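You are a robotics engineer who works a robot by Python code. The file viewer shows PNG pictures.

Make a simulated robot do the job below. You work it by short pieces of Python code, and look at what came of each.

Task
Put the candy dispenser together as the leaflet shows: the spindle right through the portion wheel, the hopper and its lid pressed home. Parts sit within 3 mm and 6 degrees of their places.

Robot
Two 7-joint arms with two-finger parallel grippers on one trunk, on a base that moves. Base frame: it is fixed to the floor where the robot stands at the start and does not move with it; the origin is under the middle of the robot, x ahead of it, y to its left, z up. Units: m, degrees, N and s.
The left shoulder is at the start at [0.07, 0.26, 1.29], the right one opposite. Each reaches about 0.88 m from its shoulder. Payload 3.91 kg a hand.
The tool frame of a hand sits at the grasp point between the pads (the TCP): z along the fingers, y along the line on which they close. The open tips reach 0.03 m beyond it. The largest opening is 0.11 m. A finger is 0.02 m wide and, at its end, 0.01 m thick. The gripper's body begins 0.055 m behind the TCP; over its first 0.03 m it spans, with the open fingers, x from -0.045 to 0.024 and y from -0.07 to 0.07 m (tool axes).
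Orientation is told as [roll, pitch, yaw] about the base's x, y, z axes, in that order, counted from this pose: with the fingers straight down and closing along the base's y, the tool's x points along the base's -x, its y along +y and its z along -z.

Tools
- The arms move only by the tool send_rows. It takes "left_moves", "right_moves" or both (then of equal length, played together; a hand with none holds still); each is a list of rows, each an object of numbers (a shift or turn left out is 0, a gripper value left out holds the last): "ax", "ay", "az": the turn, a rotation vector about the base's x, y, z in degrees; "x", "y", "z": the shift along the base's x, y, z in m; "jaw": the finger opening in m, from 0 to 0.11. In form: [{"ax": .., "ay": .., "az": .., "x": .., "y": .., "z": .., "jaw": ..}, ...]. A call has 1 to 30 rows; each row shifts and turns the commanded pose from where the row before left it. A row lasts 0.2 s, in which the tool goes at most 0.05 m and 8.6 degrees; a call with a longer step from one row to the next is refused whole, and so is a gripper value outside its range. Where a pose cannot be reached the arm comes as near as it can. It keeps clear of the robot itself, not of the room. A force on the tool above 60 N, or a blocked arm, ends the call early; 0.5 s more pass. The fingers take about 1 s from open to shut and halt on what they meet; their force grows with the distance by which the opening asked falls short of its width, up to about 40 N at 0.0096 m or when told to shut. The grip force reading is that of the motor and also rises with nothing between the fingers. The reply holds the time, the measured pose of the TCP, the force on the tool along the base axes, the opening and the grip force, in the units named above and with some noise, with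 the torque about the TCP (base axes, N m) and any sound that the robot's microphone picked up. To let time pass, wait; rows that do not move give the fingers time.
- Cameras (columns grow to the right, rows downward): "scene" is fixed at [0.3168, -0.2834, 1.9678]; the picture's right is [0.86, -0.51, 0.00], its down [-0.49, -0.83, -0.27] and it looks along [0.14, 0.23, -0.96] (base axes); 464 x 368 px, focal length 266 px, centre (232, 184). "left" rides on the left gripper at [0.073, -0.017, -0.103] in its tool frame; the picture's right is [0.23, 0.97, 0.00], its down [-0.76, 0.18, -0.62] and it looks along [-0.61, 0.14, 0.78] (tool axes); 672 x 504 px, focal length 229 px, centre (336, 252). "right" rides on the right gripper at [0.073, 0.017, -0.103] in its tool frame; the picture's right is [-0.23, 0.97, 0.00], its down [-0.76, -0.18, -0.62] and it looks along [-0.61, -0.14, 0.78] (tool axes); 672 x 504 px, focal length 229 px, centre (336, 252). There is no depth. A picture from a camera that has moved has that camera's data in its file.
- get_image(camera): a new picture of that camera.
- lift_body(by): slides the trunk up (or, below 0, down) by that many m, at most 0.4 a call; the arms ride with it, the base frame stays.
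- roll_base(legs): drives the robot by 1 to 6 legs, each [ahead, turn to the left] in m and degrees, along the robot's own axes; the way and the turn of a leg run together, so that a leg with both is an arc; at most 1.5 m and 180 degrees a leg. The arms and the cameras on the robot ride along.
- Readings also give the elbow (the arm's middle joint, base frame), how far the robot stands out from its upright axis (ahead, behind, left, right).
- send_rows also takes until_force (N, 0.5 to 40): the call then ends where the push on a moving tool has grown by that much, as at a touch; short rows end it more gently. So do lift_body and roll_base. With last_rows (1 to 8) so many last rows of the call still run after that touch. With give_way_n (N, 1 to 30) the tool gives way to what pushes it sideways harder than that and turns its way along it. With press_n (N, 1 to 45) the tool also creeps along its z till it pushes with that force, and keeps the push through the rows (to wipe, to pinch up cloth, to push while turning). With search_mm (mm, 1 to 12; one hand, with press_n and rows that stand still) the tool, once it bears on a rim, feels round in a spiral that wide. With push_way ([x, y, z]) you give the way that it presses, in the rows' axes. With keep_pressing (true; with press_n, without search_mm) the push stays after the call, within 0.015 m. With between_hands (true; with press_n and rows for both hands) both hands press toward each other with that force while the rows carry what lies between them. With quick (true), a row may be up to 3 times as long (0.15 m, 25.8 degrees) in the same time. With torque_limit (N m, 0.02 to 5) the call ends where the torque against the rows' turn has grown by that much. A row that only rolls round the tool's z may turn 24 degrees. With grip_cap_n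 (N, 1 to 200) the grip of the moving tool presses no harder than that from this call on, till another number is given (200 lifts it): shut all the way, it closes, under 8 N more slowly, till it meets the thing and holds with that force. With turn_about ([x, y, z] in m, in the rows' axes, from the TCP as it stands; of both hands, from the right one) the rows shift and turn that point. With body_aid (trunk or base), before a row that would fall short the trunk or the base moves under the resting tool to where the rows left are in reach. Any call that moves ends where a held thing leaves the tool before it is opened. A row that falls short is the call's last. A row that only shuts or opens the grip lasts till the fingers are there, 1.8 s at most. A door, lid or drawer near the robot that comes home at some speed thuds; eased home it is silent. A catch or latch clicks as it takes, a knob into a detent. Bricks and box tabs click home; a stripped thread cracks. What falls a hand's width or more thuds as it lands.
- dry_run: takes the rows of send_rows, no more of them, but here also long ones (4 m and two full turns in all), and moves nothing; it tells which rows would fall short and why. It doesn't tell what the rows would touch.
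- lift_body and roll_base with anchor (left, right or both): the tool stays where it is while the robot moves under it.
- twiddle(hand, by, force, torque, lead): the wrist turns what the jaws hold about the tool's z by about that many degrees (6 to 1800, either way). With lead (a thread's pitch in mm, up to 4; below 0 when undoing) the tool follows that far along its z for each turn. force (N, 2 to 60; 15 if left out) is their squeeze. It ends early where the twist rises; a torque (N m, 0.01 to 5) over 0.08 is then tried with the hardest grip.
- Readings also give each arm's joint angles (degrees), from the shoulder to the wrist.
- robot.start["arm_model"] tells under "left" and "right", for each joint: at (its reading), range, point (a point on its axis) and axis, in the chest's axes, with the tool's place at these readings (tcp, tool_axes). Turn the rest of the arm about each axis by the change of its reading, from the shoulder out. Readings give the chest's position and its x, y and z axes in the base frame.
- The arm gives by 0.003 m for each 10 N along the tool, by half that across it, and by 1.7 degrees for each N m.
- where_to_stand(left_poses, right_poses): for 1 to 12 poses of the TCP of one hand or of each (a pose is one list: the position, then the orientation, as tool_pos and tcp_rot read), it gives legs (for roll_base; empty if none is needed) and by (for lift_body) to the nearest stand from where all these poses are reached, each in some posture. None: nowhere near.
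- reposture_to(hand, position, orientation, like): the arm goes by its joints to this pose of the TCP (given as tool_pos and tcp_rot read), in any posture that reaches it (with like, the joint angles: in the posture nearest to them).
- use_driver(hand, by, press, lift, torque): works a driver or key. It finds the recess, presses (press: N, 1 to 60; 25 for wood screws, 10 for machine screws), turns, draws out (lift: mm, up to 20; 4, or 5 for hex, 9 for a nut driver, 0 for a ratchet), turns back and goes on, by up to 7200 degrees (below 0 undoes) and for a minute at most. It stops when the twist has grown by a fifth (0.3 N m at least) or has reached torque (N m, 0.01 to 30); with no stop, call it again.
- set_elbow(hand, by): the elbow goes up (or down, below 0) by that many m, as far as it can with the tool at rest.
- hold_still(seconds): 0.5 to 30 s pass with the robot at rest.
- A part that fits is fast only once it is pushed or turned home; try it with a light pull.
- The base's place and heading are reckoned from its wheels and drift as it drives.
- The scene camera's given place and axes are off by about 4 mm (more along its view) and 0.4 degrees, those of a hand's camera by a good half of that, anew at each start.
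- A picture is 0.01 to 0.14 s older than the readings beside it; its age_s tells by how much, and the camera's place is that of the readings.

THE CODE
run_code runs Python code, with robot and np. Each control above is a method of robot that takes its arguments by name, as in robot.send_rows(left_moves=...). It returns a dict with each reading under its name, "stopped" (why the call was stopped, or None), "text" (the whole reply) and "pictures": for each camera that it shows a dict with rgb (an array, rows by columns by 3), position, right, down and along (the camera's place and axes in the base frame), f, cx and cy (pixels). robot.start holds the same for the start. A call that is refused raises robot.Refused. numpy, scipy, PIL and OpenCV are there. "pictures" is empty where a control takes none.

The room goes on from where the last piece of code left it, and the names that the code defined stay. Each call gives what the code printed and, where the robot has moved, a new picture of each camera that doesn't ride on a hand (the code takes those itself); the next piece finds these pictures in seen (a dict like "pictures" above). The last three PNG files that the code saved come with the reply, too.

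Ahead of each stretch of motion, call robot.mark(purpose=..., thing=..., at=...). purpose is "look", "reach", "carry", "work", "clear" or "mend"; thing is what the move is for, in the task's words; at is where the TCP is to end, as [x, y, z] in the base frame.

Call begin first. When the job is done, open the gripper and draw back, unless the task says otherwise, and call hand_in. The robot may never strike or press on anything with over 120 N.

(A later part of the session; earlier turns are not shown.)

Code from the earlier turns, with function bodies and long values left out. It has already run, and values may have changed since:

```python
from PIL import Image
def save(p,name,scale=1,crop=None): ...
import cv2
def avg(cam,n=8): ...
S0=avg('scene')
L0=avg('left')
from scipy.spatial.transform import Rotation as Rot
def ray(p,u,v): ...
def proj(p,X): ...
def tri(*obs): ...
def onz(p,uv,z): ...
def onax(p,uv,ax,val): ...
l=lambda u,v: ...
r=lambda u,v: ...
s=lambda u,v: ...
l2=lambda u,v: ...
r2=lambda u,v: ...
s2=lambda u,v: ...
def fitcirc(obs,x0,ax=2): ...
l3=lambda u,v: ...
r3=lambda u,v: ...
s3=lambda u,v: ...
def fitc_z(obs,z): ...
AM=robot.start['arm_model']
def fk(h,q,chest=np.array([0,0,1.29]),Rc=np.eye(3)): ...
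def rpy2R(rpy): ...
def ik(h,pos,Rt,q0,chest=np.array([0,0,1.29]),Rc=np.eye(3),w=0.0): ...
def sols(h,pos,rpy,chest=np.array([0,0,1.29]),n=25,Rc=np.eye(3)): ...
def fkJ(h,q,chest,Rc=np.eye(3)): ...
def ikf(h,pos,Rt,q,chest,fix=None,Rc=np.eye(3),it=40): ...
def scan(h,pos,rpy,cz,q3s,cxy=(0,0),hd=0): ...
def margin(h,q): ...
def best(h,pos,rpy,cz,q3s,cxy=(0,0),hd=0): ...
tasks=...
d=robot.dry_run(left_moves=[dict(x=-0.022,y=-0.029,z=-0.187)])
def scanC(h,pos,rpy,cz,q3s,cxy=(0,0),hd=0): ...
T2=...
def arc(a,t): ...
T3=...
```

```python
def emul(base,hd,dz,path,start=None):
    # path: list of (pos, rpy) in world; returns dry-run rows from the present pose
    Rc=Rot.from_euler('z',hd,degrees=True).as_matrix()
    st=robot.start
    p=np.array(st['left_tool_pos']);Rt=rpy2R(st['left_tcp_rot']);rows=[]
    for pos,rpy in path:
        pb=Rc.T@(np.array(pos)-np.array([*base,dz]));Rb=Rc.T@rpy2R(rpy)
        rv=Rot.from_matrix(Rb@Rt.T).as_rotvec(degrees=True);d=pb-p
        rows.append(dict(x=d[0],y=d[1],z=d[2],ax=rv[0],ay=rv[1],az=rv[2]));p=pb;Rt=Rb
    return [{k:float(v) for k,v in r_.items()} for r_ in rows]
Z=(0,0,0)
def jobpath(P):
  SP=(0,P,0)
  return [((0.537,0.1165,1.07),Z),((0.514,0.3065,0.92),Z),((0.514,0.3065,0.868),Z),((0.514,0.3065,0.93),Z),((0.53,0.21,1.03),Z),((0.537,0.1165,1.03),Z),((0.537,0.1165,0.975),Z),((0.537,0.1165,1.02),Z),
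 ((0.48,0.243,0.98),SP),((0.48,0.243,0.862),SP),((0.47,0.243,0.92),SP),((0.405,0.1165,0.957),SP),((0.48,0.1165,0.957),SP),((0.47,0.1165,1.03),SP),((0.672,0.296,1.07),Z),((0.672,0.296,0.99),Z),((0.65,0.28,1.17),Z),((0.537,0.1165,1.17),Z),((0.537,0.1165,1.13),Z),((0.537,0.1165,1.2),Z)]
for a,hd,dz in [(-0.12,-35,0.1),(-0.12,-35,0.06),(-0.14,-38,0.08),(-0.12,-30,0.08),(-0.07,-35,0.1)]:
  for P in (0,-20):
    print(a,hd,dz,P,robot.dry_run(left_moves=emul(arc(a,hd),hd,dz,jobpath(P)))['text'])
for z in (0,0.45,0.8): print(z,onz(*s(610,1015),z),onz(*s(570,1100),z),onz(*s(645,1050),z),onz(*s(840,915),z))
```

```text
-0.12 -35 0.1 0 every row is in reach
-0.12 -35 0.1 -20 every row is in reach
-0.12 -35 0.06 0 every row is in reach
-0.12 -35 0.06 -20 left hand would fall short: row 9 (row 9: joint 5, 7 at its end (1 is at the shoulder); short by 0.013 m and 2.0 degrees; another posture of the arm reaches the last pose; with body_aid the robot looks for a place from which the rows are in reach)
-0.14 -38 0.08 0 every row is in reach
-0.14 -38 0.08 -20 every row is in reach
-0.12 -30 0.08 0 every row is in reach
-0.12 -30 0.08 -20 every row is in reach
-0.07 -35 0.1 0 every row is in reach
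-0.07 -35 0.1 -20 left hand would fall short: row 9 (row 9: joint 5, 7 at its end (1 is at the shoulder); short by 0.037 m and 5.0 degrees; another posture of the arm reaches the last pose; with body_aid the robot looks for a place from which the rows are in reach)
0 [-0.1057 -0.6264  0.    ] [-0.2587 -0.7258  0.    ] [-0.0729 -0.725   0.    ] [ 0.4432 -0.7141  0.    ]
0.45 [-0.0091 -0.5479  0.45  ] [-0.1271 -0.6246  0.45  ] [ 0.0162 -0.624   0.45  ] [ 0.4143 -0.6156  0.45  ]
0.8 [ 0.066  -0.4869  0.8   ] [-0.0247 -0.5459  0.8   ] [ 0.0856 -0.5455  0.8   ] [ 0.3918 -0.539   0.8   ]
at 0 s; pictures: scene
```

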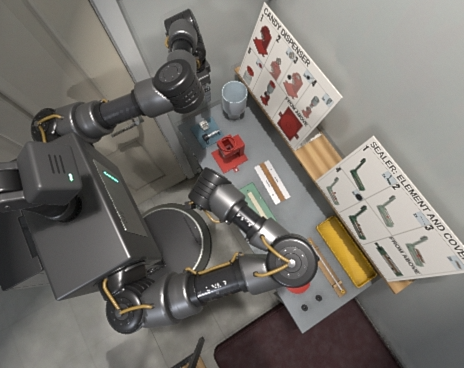

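```python
for cz in (1.39,1.43):
  for z in (1.17,1.22):
    for yaw in (0,-90):
        print('right',cz,z,yaw,[(q.round(0),e.round(2)) for q,e in scan('right',(0.537,0.1165,z),(0,0,yaw),cz,(-100,-115,-130,-145))][:2])
b1=arc(-0.12,-35);print(b1)
def leg(b,h,a,t):
    c,s_=np.cos(np.radians(h)),np.sin(np.radians(h));d=arc(a,t);return b+np.array([c*d[0]-s_*d[1],s_*d[0]+c*d[1]]),h+t
for a,t in [(0.25,-35),(0.22,-25),(0.18,-30),(0.3,-20)]:
    b2,h2=leg(b1,-35,a,t);print('stand2',a,t,b2,h2)
    for nm,pos in [('lid',(0.51,-0.487,0.85)),('lidup',(0.51,-0.4,1.1)),('mid',(0.58,-0.15,1.21)),('place',(0.537,0.1165,1.17)),('above',(0.537,0.1165,1.22))]:
        b=best('left',pos,(0,0,-60 if pos[1]<-0.3 else 0),1.39,(110,120,130,138,144),b2,h2)
        print('   ',nm,None if b is None else (b[0][0].round(0),b[0][1].round(2),b[1]))
save(S0,'s.png',6,(120,270,320,368))
```

```text
right 1.39 1.17 0 []
right 1.39 1.17 -90 []
right 1.39 1.22 0 []
right 1.39 1.22 -90 []
right 1.43 1.17 0 []
right 1.43 1.17 -90 []
right 1.43 1.22 0 []
right 1.43 1.22 -90 []
[-0.1127  0.0355]
stand2 0.25 -35 [ 0.0372 -0.1597] -70
    lid (array([  79.,  -14.,  138.,   87.,   39.,   -8., -154.]), array([ 0.36, -0.5 ,  1.3 ]), 5)
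    lidup None
    mid None
    place None
    above None
stand2 0.22 -25 [ 0.0348 -0.1254] -60
    lid (array([  80.,  -18.,  144.,   69.,   33.,    9., -150.]), array([ 0.38, -0.41,  1.3 ]), 3)
    lidup None
    mid (array([ 153.,   16.,  138.,  140.,    7.,    9., -163.]), array([ 0.49, -0.15,  1.7 ]), 5)
    place None
    above None
stand2 0.18 -30 [ 0.0017 -0.1008] -65
    lid (array([  75.,  -14.,  130.,   62.,   45.,    6., -141.]), array([ 0.36, -0.41,  1.28]), 5)
    lidup (array([ 111.,  -20.,  130.,  111.,   53.,    7., -172.]), array([ 0.32, -0.41,  1.5 ]), 1)
    mid (array([ 158.,   24.,  138.,  135.,   -2.,   13., -163.]), array([ 0.49, -0.11,  1.69]), 5)
    place None
    above None
stand2 0.3 -20 [ 0.0984 -0.1755] -55
    lid None
    lidup None
    mid None
    place None
    above None
at 0 s; pictures: s.png
```

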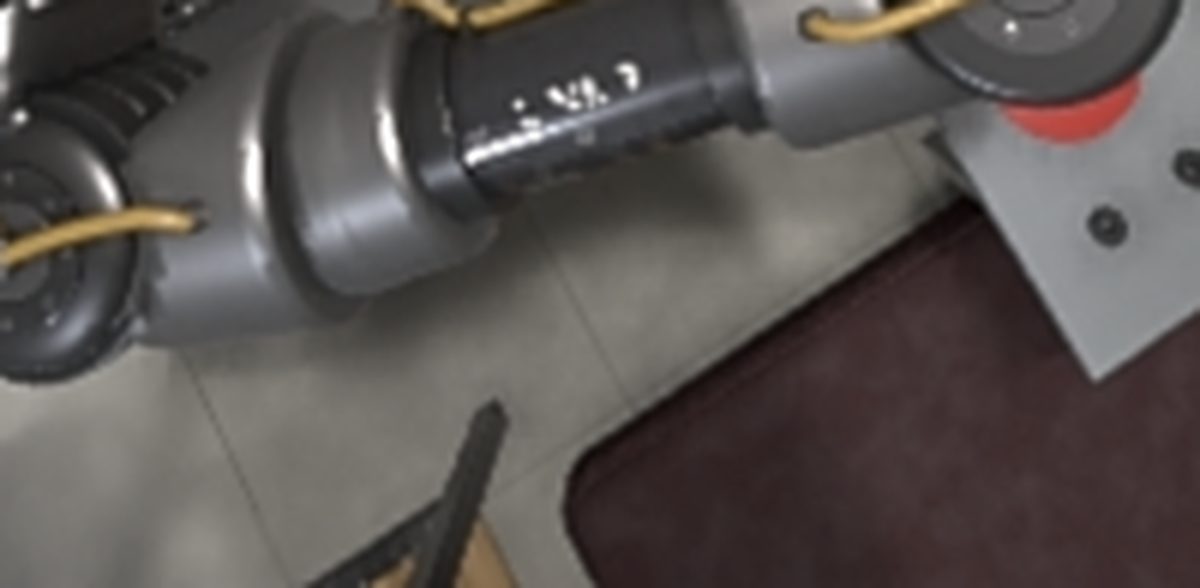

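```python
robot.mark(purpose='reach',thing='portion wheel',at=[0.514,0.3065,0.868])
r1=robot.roll_base(legs=[[-0.12,-35]]);print(r1['text'])
r1=robot.lift_body(by=0.1,anchor='left');print(r1['text'])
L1=avg('left');save(L1,'l.png',2)
```

```text
clock: 2.7
left_tool_pos: [0.5219, -0.0012, 1.0882]
left_tcp_rot: [0.0, 0.0, -35.2]
left_contact_force: [0.1, 0.0, 0.0]
left_torque: [-0.02, 0.02, 0.0]
left_width: 0.1099
left_gripper_force: 0.1
left_joint angles: [108.9, -23.5, 108.7, 98.7, 76.5, 15.5, -164.2]
left_elbow: [0.3008, -0.0928, 1.3982]
right_tool_pos: [0.1234, -0.274, 1.1113]
right_tcp_rot: [0.0, 0.0, -35.2]
right_contact_force: [-0.5, -0.2, 0.4]
right_torque: [0.01, -0.02, -0.01]
right_width: 0.1097
right_gripper_force: 0.1
right_joint angles: [105.9, 18.1, -88.6, 134.6, -83.7, 15.2, -152.4]
right_elbow: [0.0369, -0.4935, 1.3929]
trunk travel left (down, up): [-0.8, 0.14]
robot x, y, heading: [-0.1105, 0.0335, -35.2]
stands out: [0.584, 0.284, 0.406, 0.415]
chest position: [-0.1105, 0.0349, 1.2902]
chest axes: [[0.8172, -0.5764, -0.0004], [0.5764, 0.8172, -0.0002], [0.0004, -0.0001, 1.0]]
clock: 4.9
left_tool_pos: [0.5214, 0.0, 1.0868]
left_tcp_rot: [0.0, 0.0, -35.2]
left_contact_force: [-0.6, 0.3, 0.4]
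left_torque: [0.0, 0.02, 0.0]
left_width: 0.1099
left_gripper_force: 0.1
left_joint angles: [98.6, -22.6, 112.8, 96.1, 69.8, 5.9, -163.0]
left_elbow: [0.3204, -0.0975, 1.433]
right_tool_pos: [0.1225, -0.274, 1.2089]
right_tcp_rot: [0.0, 0.0, -35.2]
right_contact_force: [-0.5, 0.1, 0.1]
right_torque: [0.04, -0.02, 0.01]
right_width: 0.1097
right_gripper_force: 0.1
right_joint angles: [105.9, 18.1, -88.6, 134.6, -83.7, 15.2, -152.5]
right_elbow: [0.0341, -0.4943, 1.4921]
trunk travel left (down, up): [-0.9, 0.04]
robot x, y, heading: [-0.1105, 0.0335, -35.2]
stands out: [0.585, 0.284, 0.406, 0.416]
chest position: [-0.1106, 0.0343, 1.389]
chest axes: [[0.8172, -0.5763, -0.0003], [0.5763, 0.8172, 0.0], [0.0002, -0.0002, 1.0]]
at 5 s; pictures: scene, l.png
```

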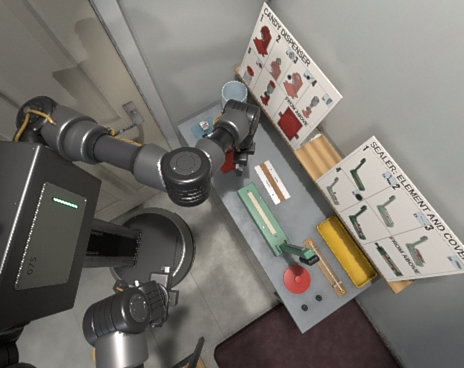

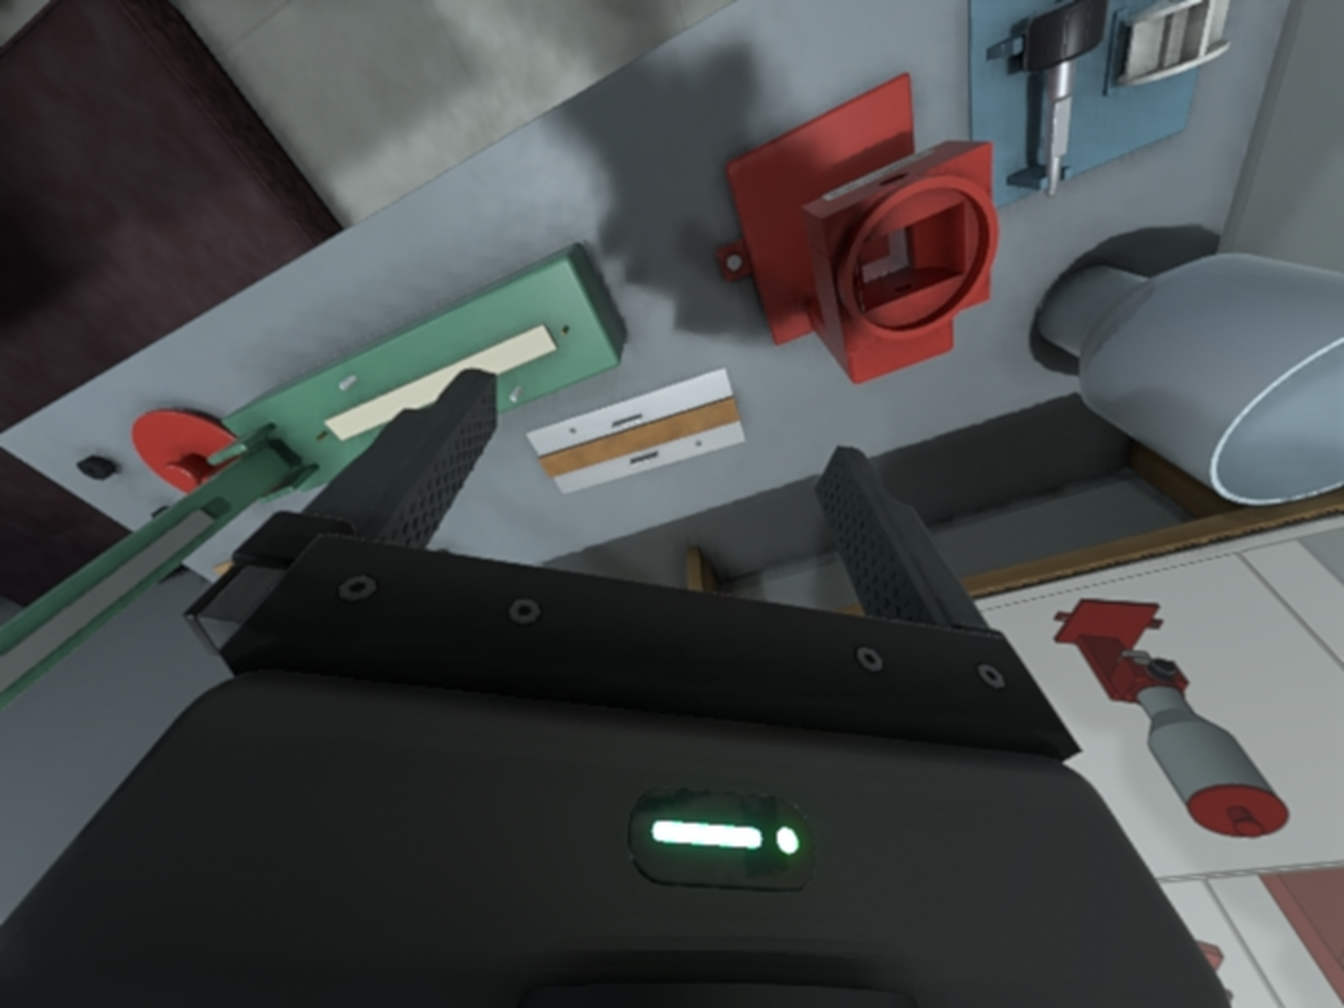

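```python
save(L1,'a.png',8,(345,25,510,200)); save(L1,'b.png',10,(475,0,625,110)); 
im=Image.fromarray(L1['rgb']).crop((510,285,660,430)).rotate(180).resize((1200,1160),Image.LANCZOS);im.save('c.png')
```

```text
at 5 s; pictures: a.png, b.png, c.png
```

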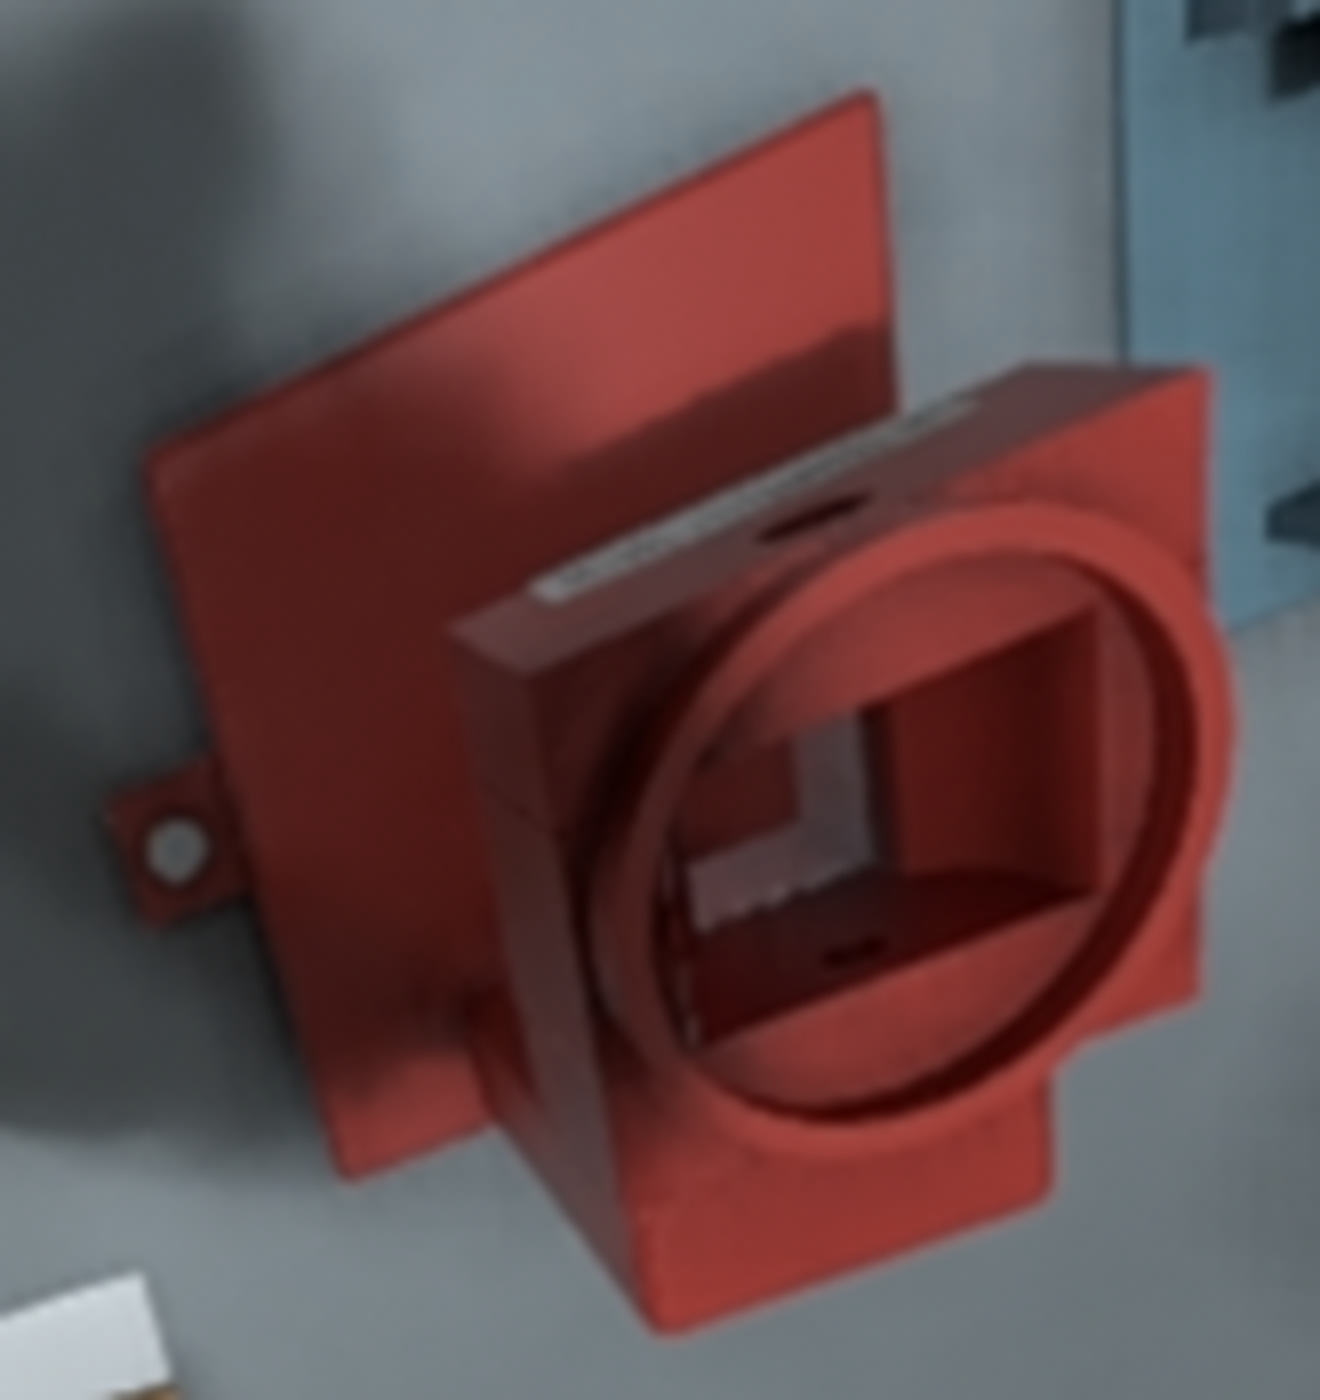

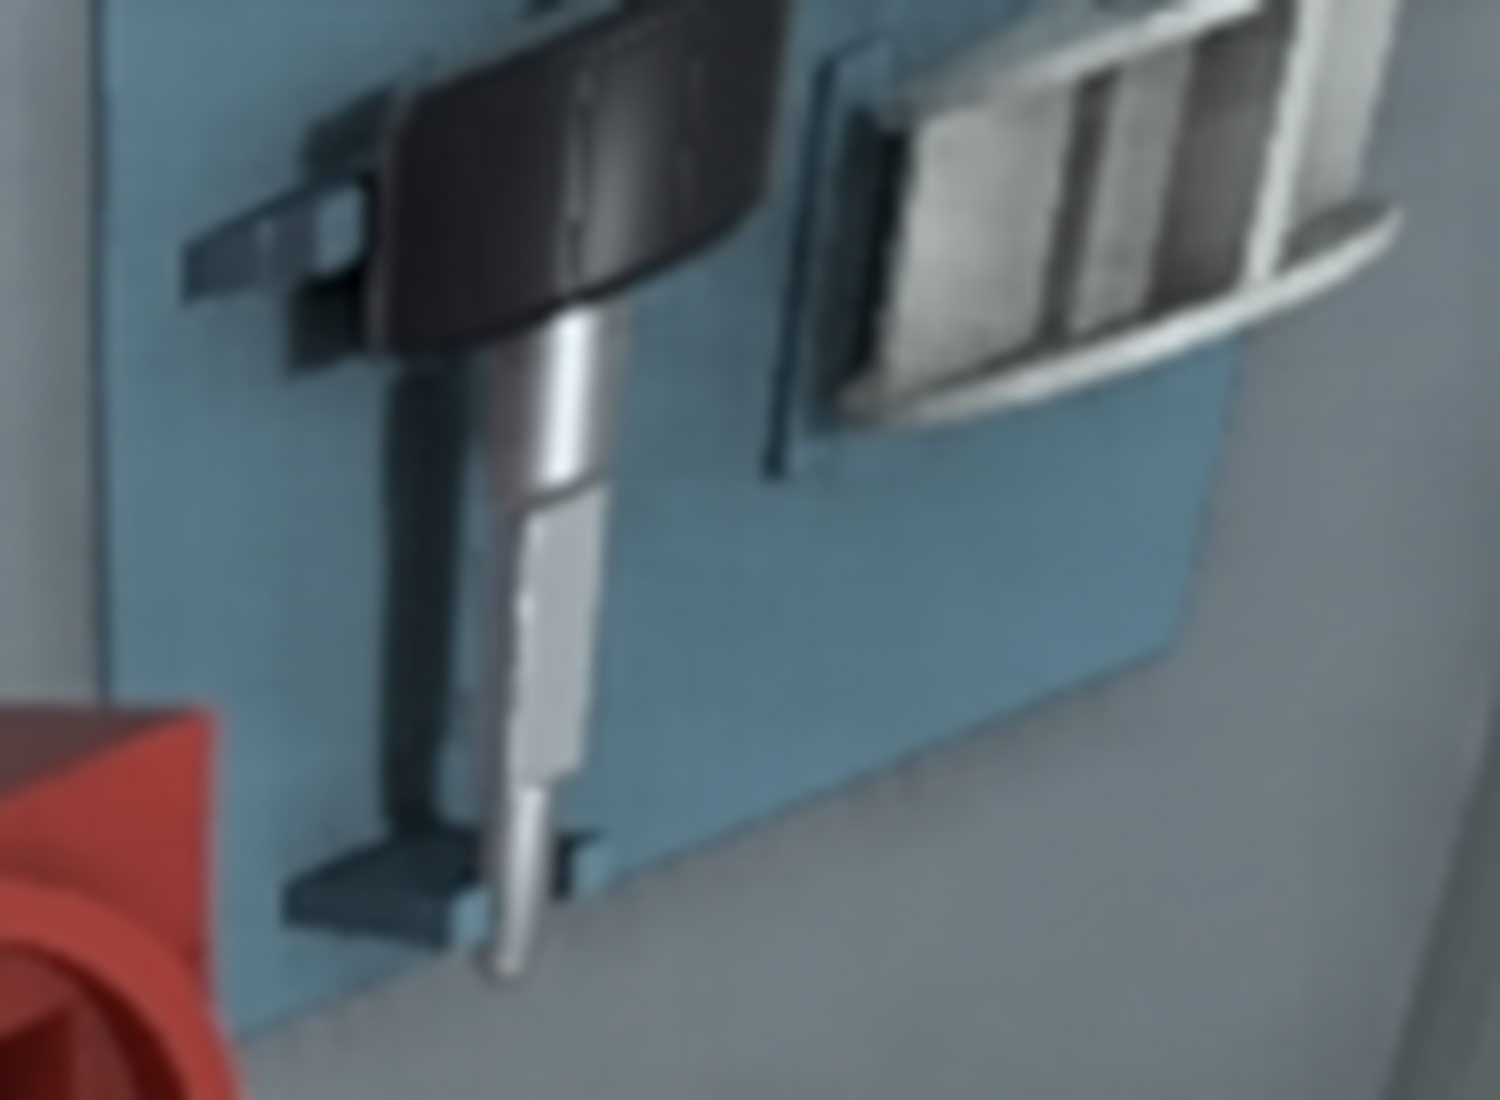

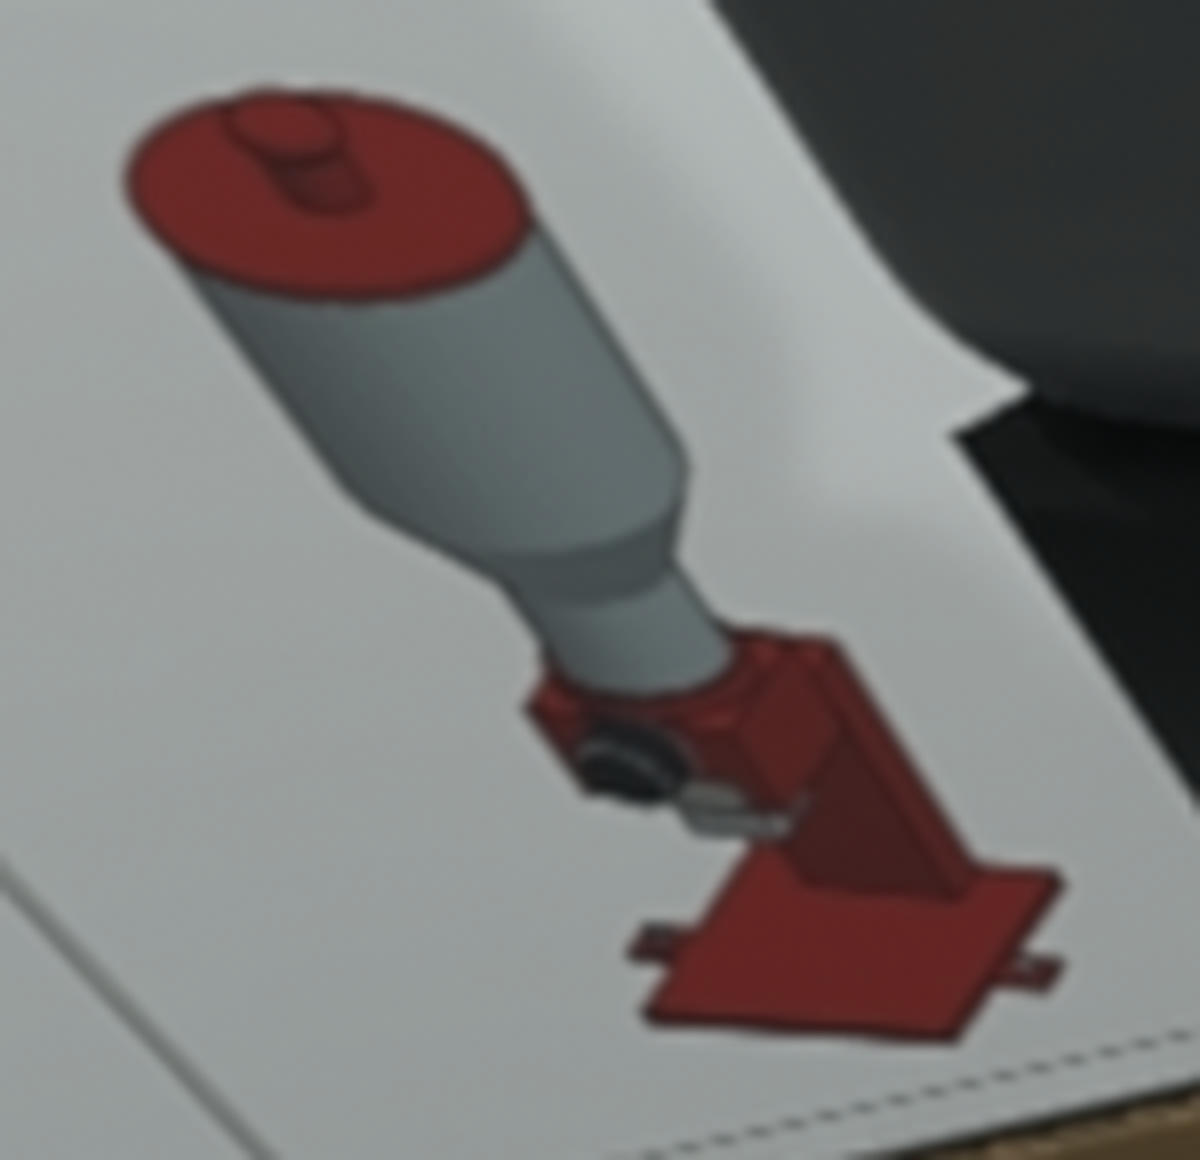

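```python
from scipy.spatial.transform import Slerp
last={'r':r1}
def pose(r_=None,h='left'):
    r_=r_ or last['r'];return np.array(r_[h+'_tool_pos']),rpy2R(r_[h+'_tcp_rot'])
CMD={'p':np.array([0.5215,-0.0005,1.087]),'R':rpy2R([0,0,-35.2]),'jaw':0.11}
def mkrows(wps,step=0.035,astep=7.0,ease=True,p0=None,R0_=None):
    # wps: list of (pos, rpy or R or None, jaw or None); polyline with rounded corners, eased speed
    p=CMD['p'] if p0 is None else p0;Rm=CMD['R'] if R0_ is None else R0_
    P=[p];Rs=[Rm];J=[CMD['jaw']]
    for pos,o,j in wps:
        P.append(np.array(pos,float));Rs.append(Rs[-1] if o is None else (o if np.shape(o)==(3,3) else rpy2R(o)));J.append(J[-1] if j is None else j)
    seg=[max(np.linalg.norm(P[i+1]-P[i])/step,np.degrees(Rot.from_matrix(Rs[i+1]@Rs[i].T).magnitude())/astep,1e-3) for i in range(len(P)-1)]
    T=np.r_[0,np.cumsum(seg)];n=max(1,int(np.ceil(T[-1])))
    w=np.ones(n+(1 if ease and n>1 else 0))
    if ease and n>1: w[0]=0.6;w[-1]=0.4
    ts=np.r_[0,np.cumsum(w)]/w.sum()*T[-1];ts[-1]=T[-1]
    PP=np.stack([np.interp(ts,T,np.array(P)[:,k]) for k in range(3)],1);RR=Slerp(T,Rot.from_matrix(Rs))(np.clip(ts,0,T[-1]));JJ=np.interp(ts,T,J)
    rows=[]
    for i in range(1,len(ts)):
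        d=PP[i]-PP[i-1];rv=(RR[i]*RR[i-1].inv()).as_rotvec(degrees=True)
        row=dict(x=d[0],y=d[1],z=d[2],ax=rv[0],ay=rv[1],az=rv[2])
        if abs(J[-1]-J[0])>1e-6 or max(J)-min(J)>1e-6: row['jaw']=JJ[i]
        rows.append({k:round(float(v),6) for k,v in row.items()})
    return rows,(P[-1],Rs[-1],J[-1])
def brief(r_):
    print('stopped:',r_['stopped'],'| t',r_['clock'],'pos',r_['left_tool_pos'],'rot',r_['left_tcp_rot'],'F',r_['left_contact_force'],'T',r_['left_torque'],'w',r_['left_width'],'gf',r_['left_gripper_force'])
    print('   q',r_['left_joint angles'],'elbow',r_['left_elbow'],'chest',r_['chest position'])
    known=('clock','left_','right_','trunk','robot x','stands','chest')
    for ln in r_['text'].split('\n'):
        if not ln.startswith(known): print('   >>',ln)
def go(wps,step=0.035,astep=7.0,ease=True,check=True,extra=(),**kw):
    rows,end=mkrows(wps,step,astep,ease)
    rows=rows+list(extra)
    if check:
        t=robot.dry_run(left_moves=rows)['text']
        if 'every row' not in t: print('DRY:',t);return None
    r_=robot.send_rows(left_moves=rows,**kw);last['r']=r_;brief(r_)
    if r_['stopped']: CMD['p'],CMD['R']=pose(r_);CMD['jaw']=end[2]
    else: CMD['p'],CMD['R'],CMD['jaw']=end
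    return r_
def shot(n=6):
    rs=[robot.get_image(camera='left') for _ in range(n)]
    ps=[x['pictures']['left'] for x in rs];p=dict(ps[-1])
    p['rgb']=np.mean([q['rgb'].astype(float) for q in ps],0).round().astype(np.uint8)
    for k in ('position','right','down','along'): p[k]=np.mean([q[k] for q in ps],0)
    if 'left_tool_pos' in rs[0]:
        p['tp']=np.mean([x['left_tool_pos'] for x in rs],0);p['tR']=rpy2R(np.mean([x['left_tcp_rot'] for x in rs],0));p['w']=np.mean([x['left_width'] for x in rs])
    else: print(rs[0].keys())
    return p
L1=shot()
go([((0.527,0.14,1.05),(0,0,0),0.06)])
L2=shot();save(L2,'l.png',2)
print({k:v for k,v in L2.items() if k!='rgb'})
```

```text
dict_keys(['stopped', 'text', 'taken', 'pictures'])
stopped: None | t 6.8 pos [0.5265, 0.1402, 1.052] rot [0.0, -0.2, -0.1] F [0.0, -0.6, -0.2] T [0.04, -0.02, 0.0] w 0.0602 gf 0.1
   q [95.6, -7.7, 113.1, 104.1, 66.9, 0.0, -150.2] elbow [0.3922, -0.0324, 1.41] chest [-0.1107, 0.0349, 1.3832]
   >> left joints allow a turn about the tool's z of: [20.0, -330.0]
dict_keys(['stopped', 'text', 'taken', 'pictures'])
{'position': array([0.4533, 0.123 , 1.1546]), 'right': array([-0.2263,  0.9741,  0.0005]), 'down': array([0.7598, 0.1762, 0.6259]), 'along': array([ 0.6095,  0.142 , -0.78  ]), 'f': 229.3, 'cx': 336.0, 'cy': 252.0, 'age_s': 0.051}
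at 7 s; pictures: scene, l.png
```

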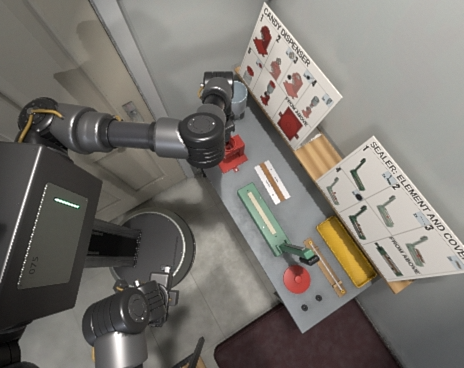

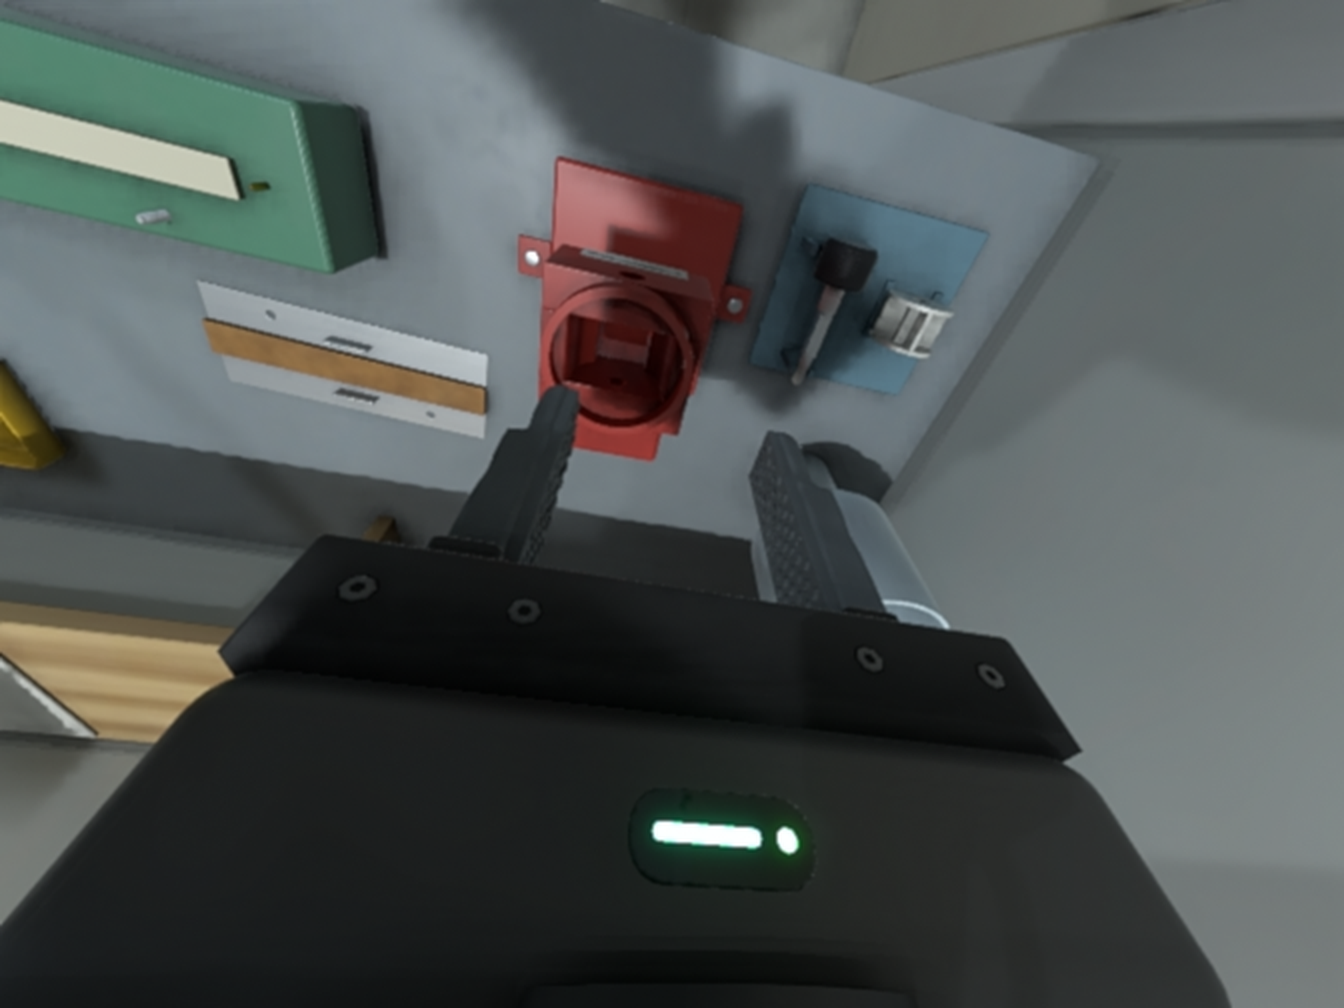

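```python
rs=[robot.get_image(camera='left') for _ in range(6)]
for x in rs: print(x['pictures']['left']['position'],x['pictures']['left']['along'])
print(rs[0]['text'],rs[0]['taken'])
print(L0['position'],L1['position'],L2['position'])
def shot(n=6):
    return avg('left',n)
save(L2,'a.png',9,(250,70,385,240)); save(L2,'b.png',10,(365,85,500,205))
```

```text
[0.4533 0.123  1.1546] [ 0.6095  0.142  -0.78  ]
[0.4533 0.123  1.1546] [ 0.6095  0.142  -0.78  ]
[0.4533 0.123  1.1546] [ 0.6095  0.142  -0.78  ]
[0.4533 0.123  1.1546] [ 0.6095  0.142  -0.78  ]
[0.4533 0.123  1.1546] [ 0.6095  0.142  -0.78  ]
[0.4533 0.123  1.1546] [ 0.6095  0.142  -0.78  ]
taken 
[0.4641 0.3178 1.1931] [0.4527 0.0271 1.1911] [0.4533 0.123  1.1546]
at 7 s; pictures: a.png, b.png
```

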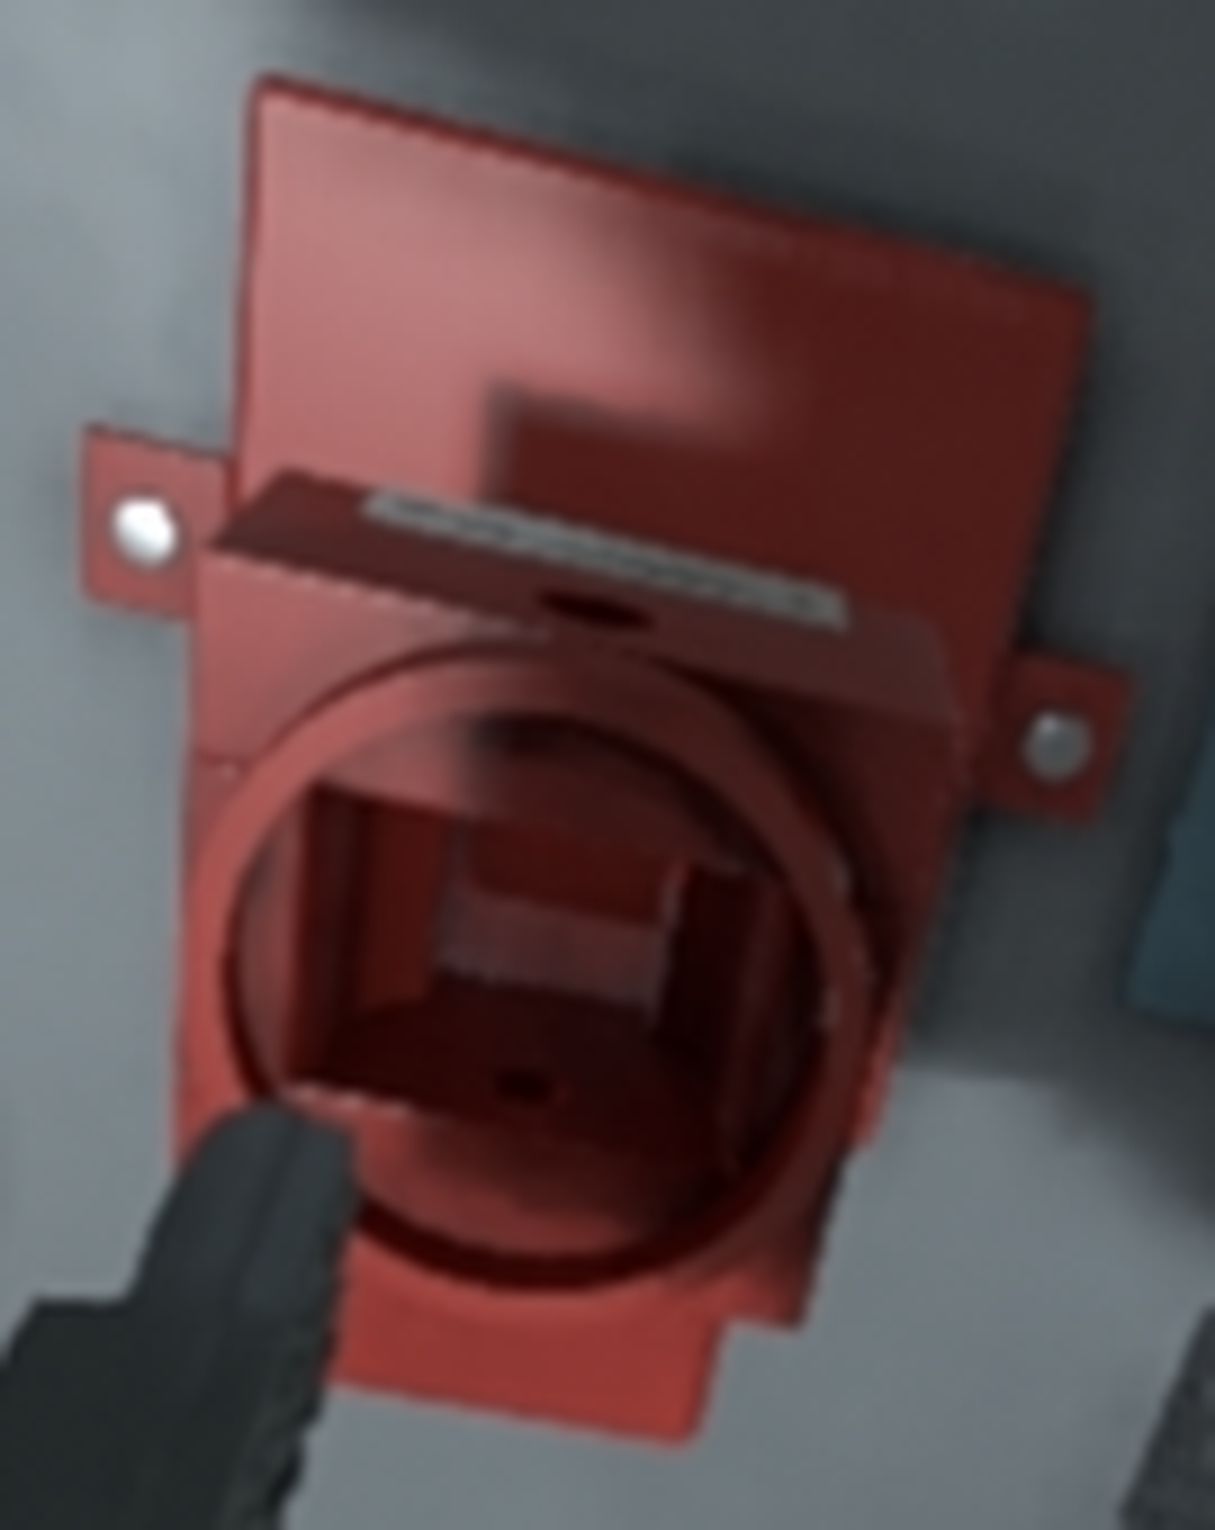

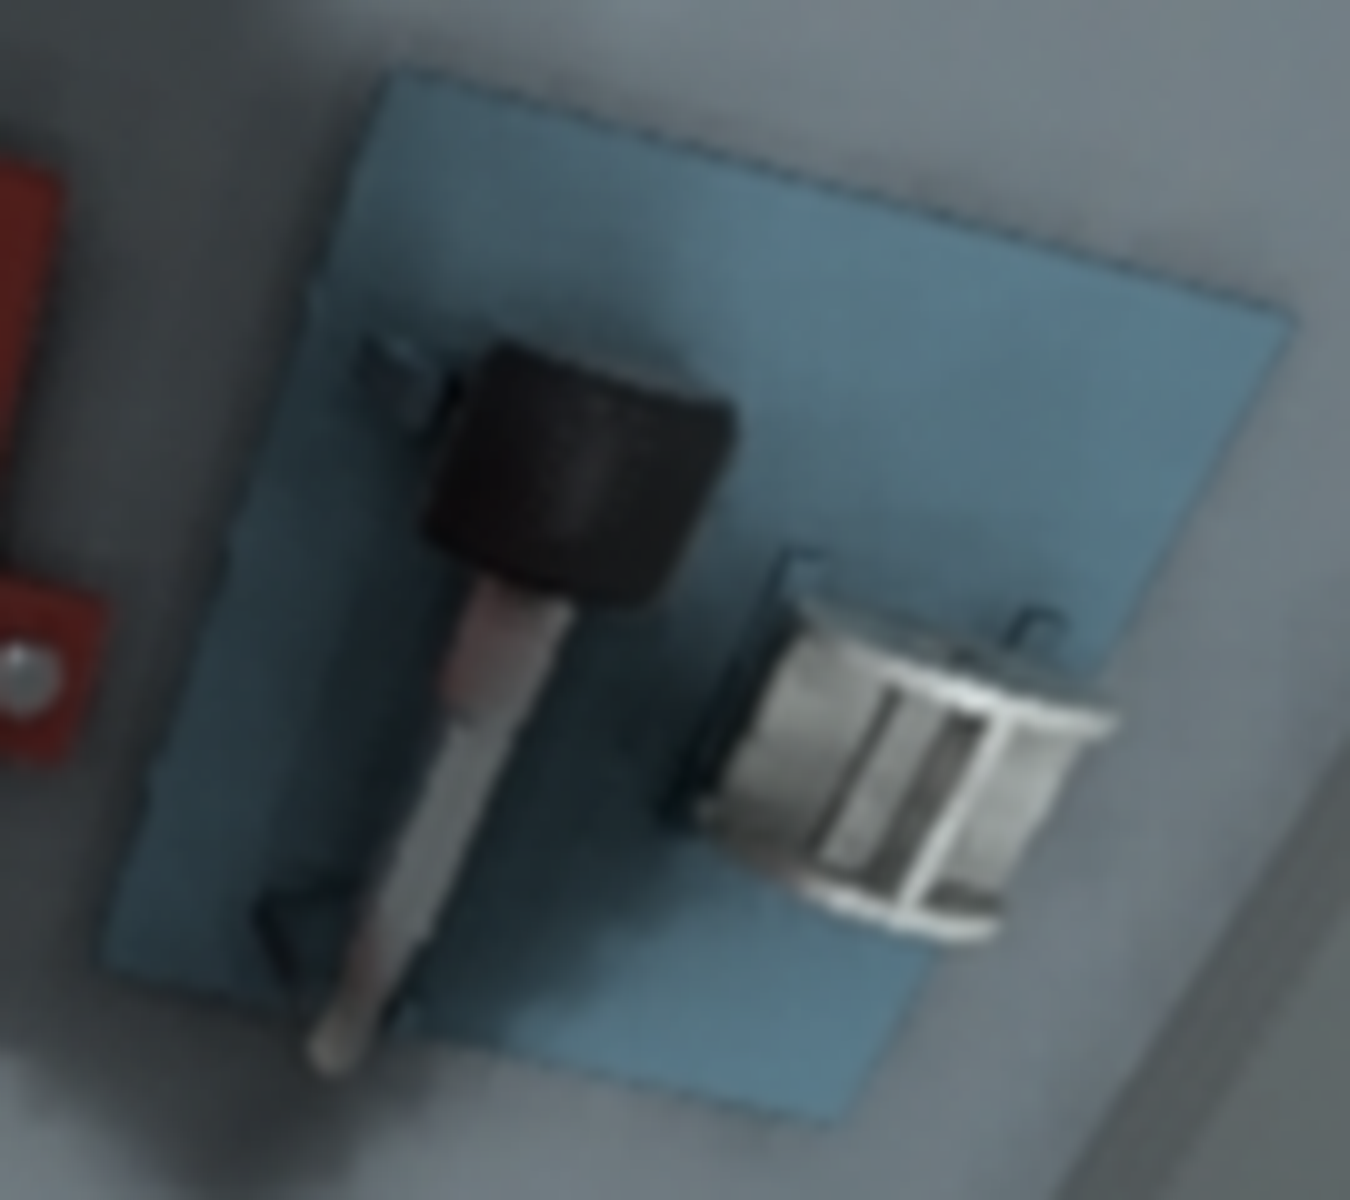

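```python
a1=lambda u,v:(L1,(u/8+345,v/8+25)); b1_=lambda u,v:(L1,(u/10+475,v/10)); a2=lambda u,v:(L2,(u/9+250,v/9+70)); b2=lambda u,v:(L2,(u/10+365,v/10+85))
PTS=dict(plateFR=(a1(148,465),a2(257,80)),plateFL=(a1(875,92),a2(1095,295)),screwR=(a1(177,850),a2(145,530)),topFR=(a1(527,672),a2(205,550)),topFL=(a1(1210,370),a2(963,725)),
 botFR=(a1(450,632),a2(285,470)),hole=(a1(815,520),a2(597,611)),rearhole=(a1(855,952),a2(524,1085)),pFL=(a1(1100,603),a2(765,877)),pBL=(a1(1097,892),a2(725,1160)),pBR=(a1(695,1048),a2(283,1088)),topBL=(a1(1200,995),a2(800,1330)),colBL=(a1(1052,1198),a2(692,1445)),
 tip=(b1_(503,975),b2(332,1060)),vaneB=(b1_(1260,280),b2(903,915)),trayBL=(b1_(1172,652),b2(840,1120)))
for n,o in PTS.items(): print(n,*tri(*o))
print('pFR',onz(*a2(308,782),0.946))
print('wheel vaneF',onz(*b2(1000,712),0.8476))
```

```text
plateFR [0.48   0.0564 0.7995] [0.0004 0.0004]
plateFL [0.4778 0.1769 0.7966] [0.0005 0.0005]
screwR [0.5397 0.0434 0.7983] [0. 0.]
topFR [0.5055 0.0808 0.941 ] [0. 0.]
topFL [0.505  0.1542 0.9398] [0.0004 0.0004]
botFR [0.5055 0.0808 0.9005] [0. 0.]
hole [0.5051 0.117  0.93  ] [0.0001 0.0001]
rearhole [0.5559 0.1175 0.9299] [0.0001 0.0001]
pFL [0.5199 0.1377 0.9516] [0.0003 0.0003]
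pBL [0.5541 0.1409 0.9432] [0.0004 0.0004]
pBR [0.555  0.0926 0.9443] [0.0006 0.0006]
topBL [0.5735 0.1542 0.9413] [0.0002 0.0002]
colBL [0.6098 0.1478 0.9144] [0.0003 0.0003]
tip [0.5727 0.247  0.828 ] [0. 0.]
vaneB [0.5301 0.3126 0.8377] [0.0008 0.0008]
trayBL [0.5787 0.3522 0.7873] [0.0007 0.0007]
pFR [0.5226 0.0927 0.946 ]
wheel vaneF [0.5019 0.3047 0.8476]
at 7 s; pictures: none, as the robot has not moved
```

```python
go([((0.521,0.22,1.0),None,0.035),((0.516,0.308,0.915),None,0.018)])
L3=shot();save(L3,'l.png',2);print({k:v for k,v in L3.items() if k!='rgb'})
```

```text
stopped: None | t 9.4 pos [0.5153, 0.3093, 0.9168] rot [0.1, 0.1, 0.0] F [0.1, 0.2, -1.2] T [0.04, -0.01, -0.02] w 0.0179 gf 0.0
   q [75.7, 15.0, 119.3, 88.1, 64.0, -12.7, -158.5] elbow [0.4494, 0.1118, 1.2882] chest [-0.1114, 0.0347, 1.3907]
   >> left joints allow a turn about the tool's z of: [20.0, -340.0]
{'position': array([0.4423, 0.2908, 1.0198]), 'right': array([-0.2282,  0.9736,  0.001 ]), 'down': array([0.7634, 0.1782, 0.6208]), 'along': array([ 0.6043,  0.1424, -0.7839]), 'f': 229.3, 'cx': 336.0, 'cy': 252.0, 'age_s': 0.022}
at 9 s; pictures: scene, l.png
```

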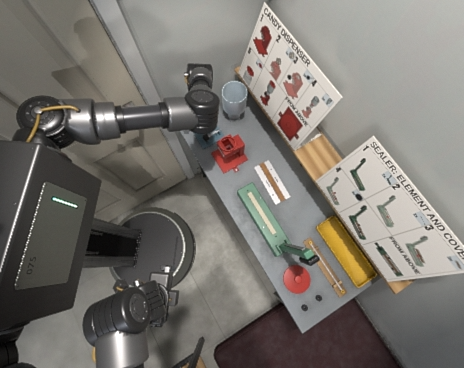

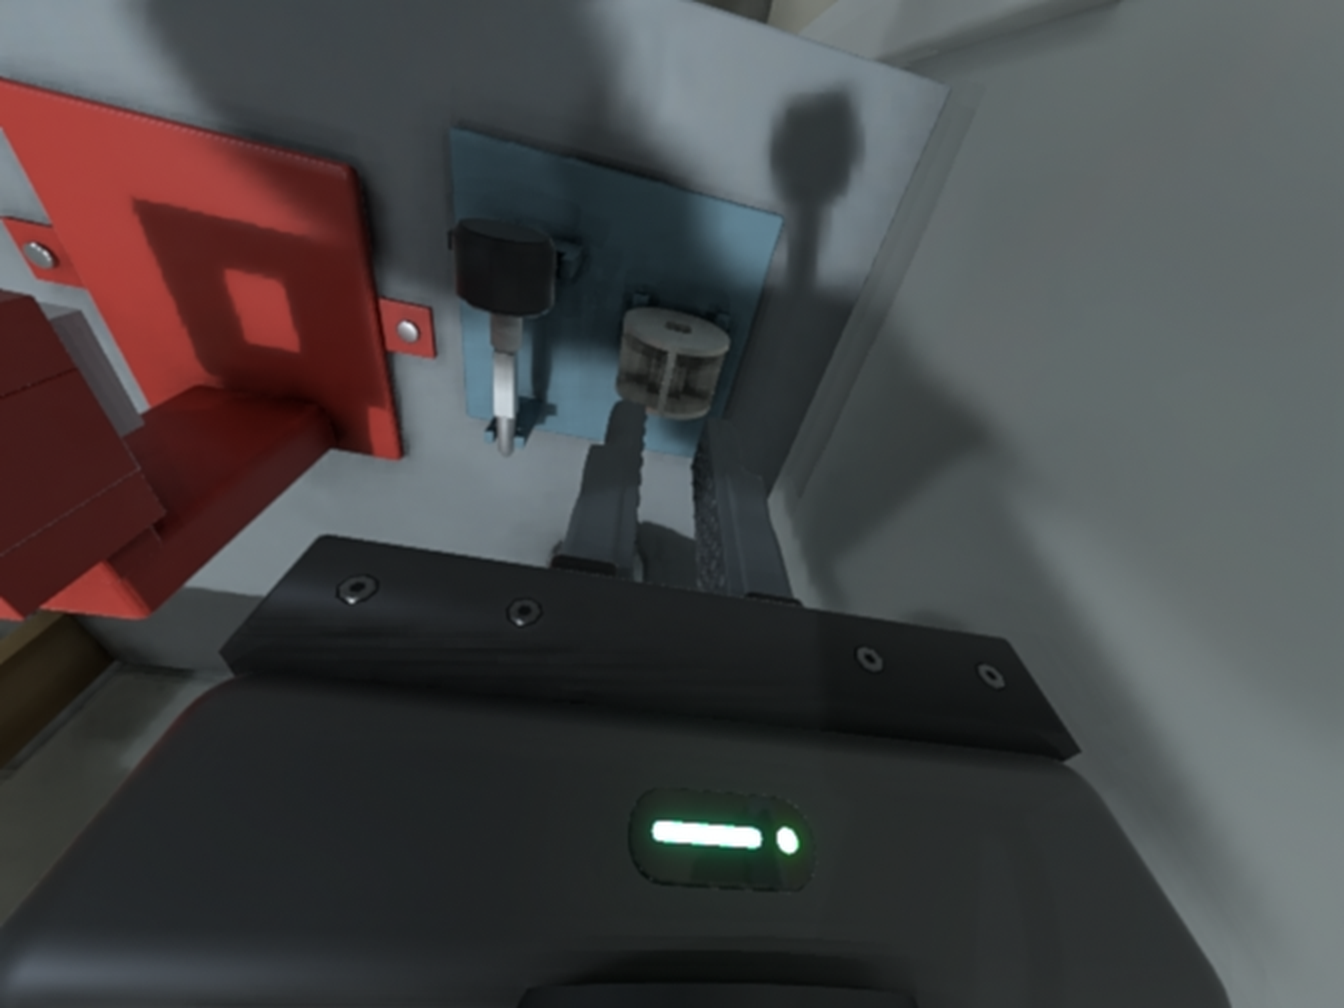

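```python
def zoom(p,name,crop,sc,gain=1.0,gam=1.0,pts=None,lines=None):
    a=p['rgb'].astype(float)/255;a=np.clip((a*gain)**gam,0,1)
    im=Image.fromarray((a*255).astype(np.uint8)).crop(crop);im=im.resize((im.width*sc,im.height*sc),Image.BICUBIC)
    A=np.array(im)
    cvt=lambda X:(proj(p,X)-np.array(crop[:2]))*sc
    if lines is not None:
        for ln in lines:
            cv2.polylines(A,[np.round(cvt(np.array(ln))*16).astype(np.int32)],False,(0,255,0),1,cv2.LINE_AA,4)
    if pts is not None:
        for u,v in cvt(np.array(pts)): cv2.drawMarker(A,(int(u),int(v)),(255,255,0),cv2.MARKER_CROSS,12,1)
    Image.fromarray(A).save(name)
    return lambda u,v:(p,(u/sc+crop[0],v/sc+crop[1]))
L3=shot(12)
c3=zoom(L3,'a.png',(275,135,405,305),9,2.0,0.8)
d3=zoom(L3,'b.png',(165,55,305,240),8,1.5,0.7)
e3=zoom(L3,'c.png',(0,20,240,320),5,1.2,0.8)
```

```text
at 9 s; pictures: a.png, b.png, c.png
```

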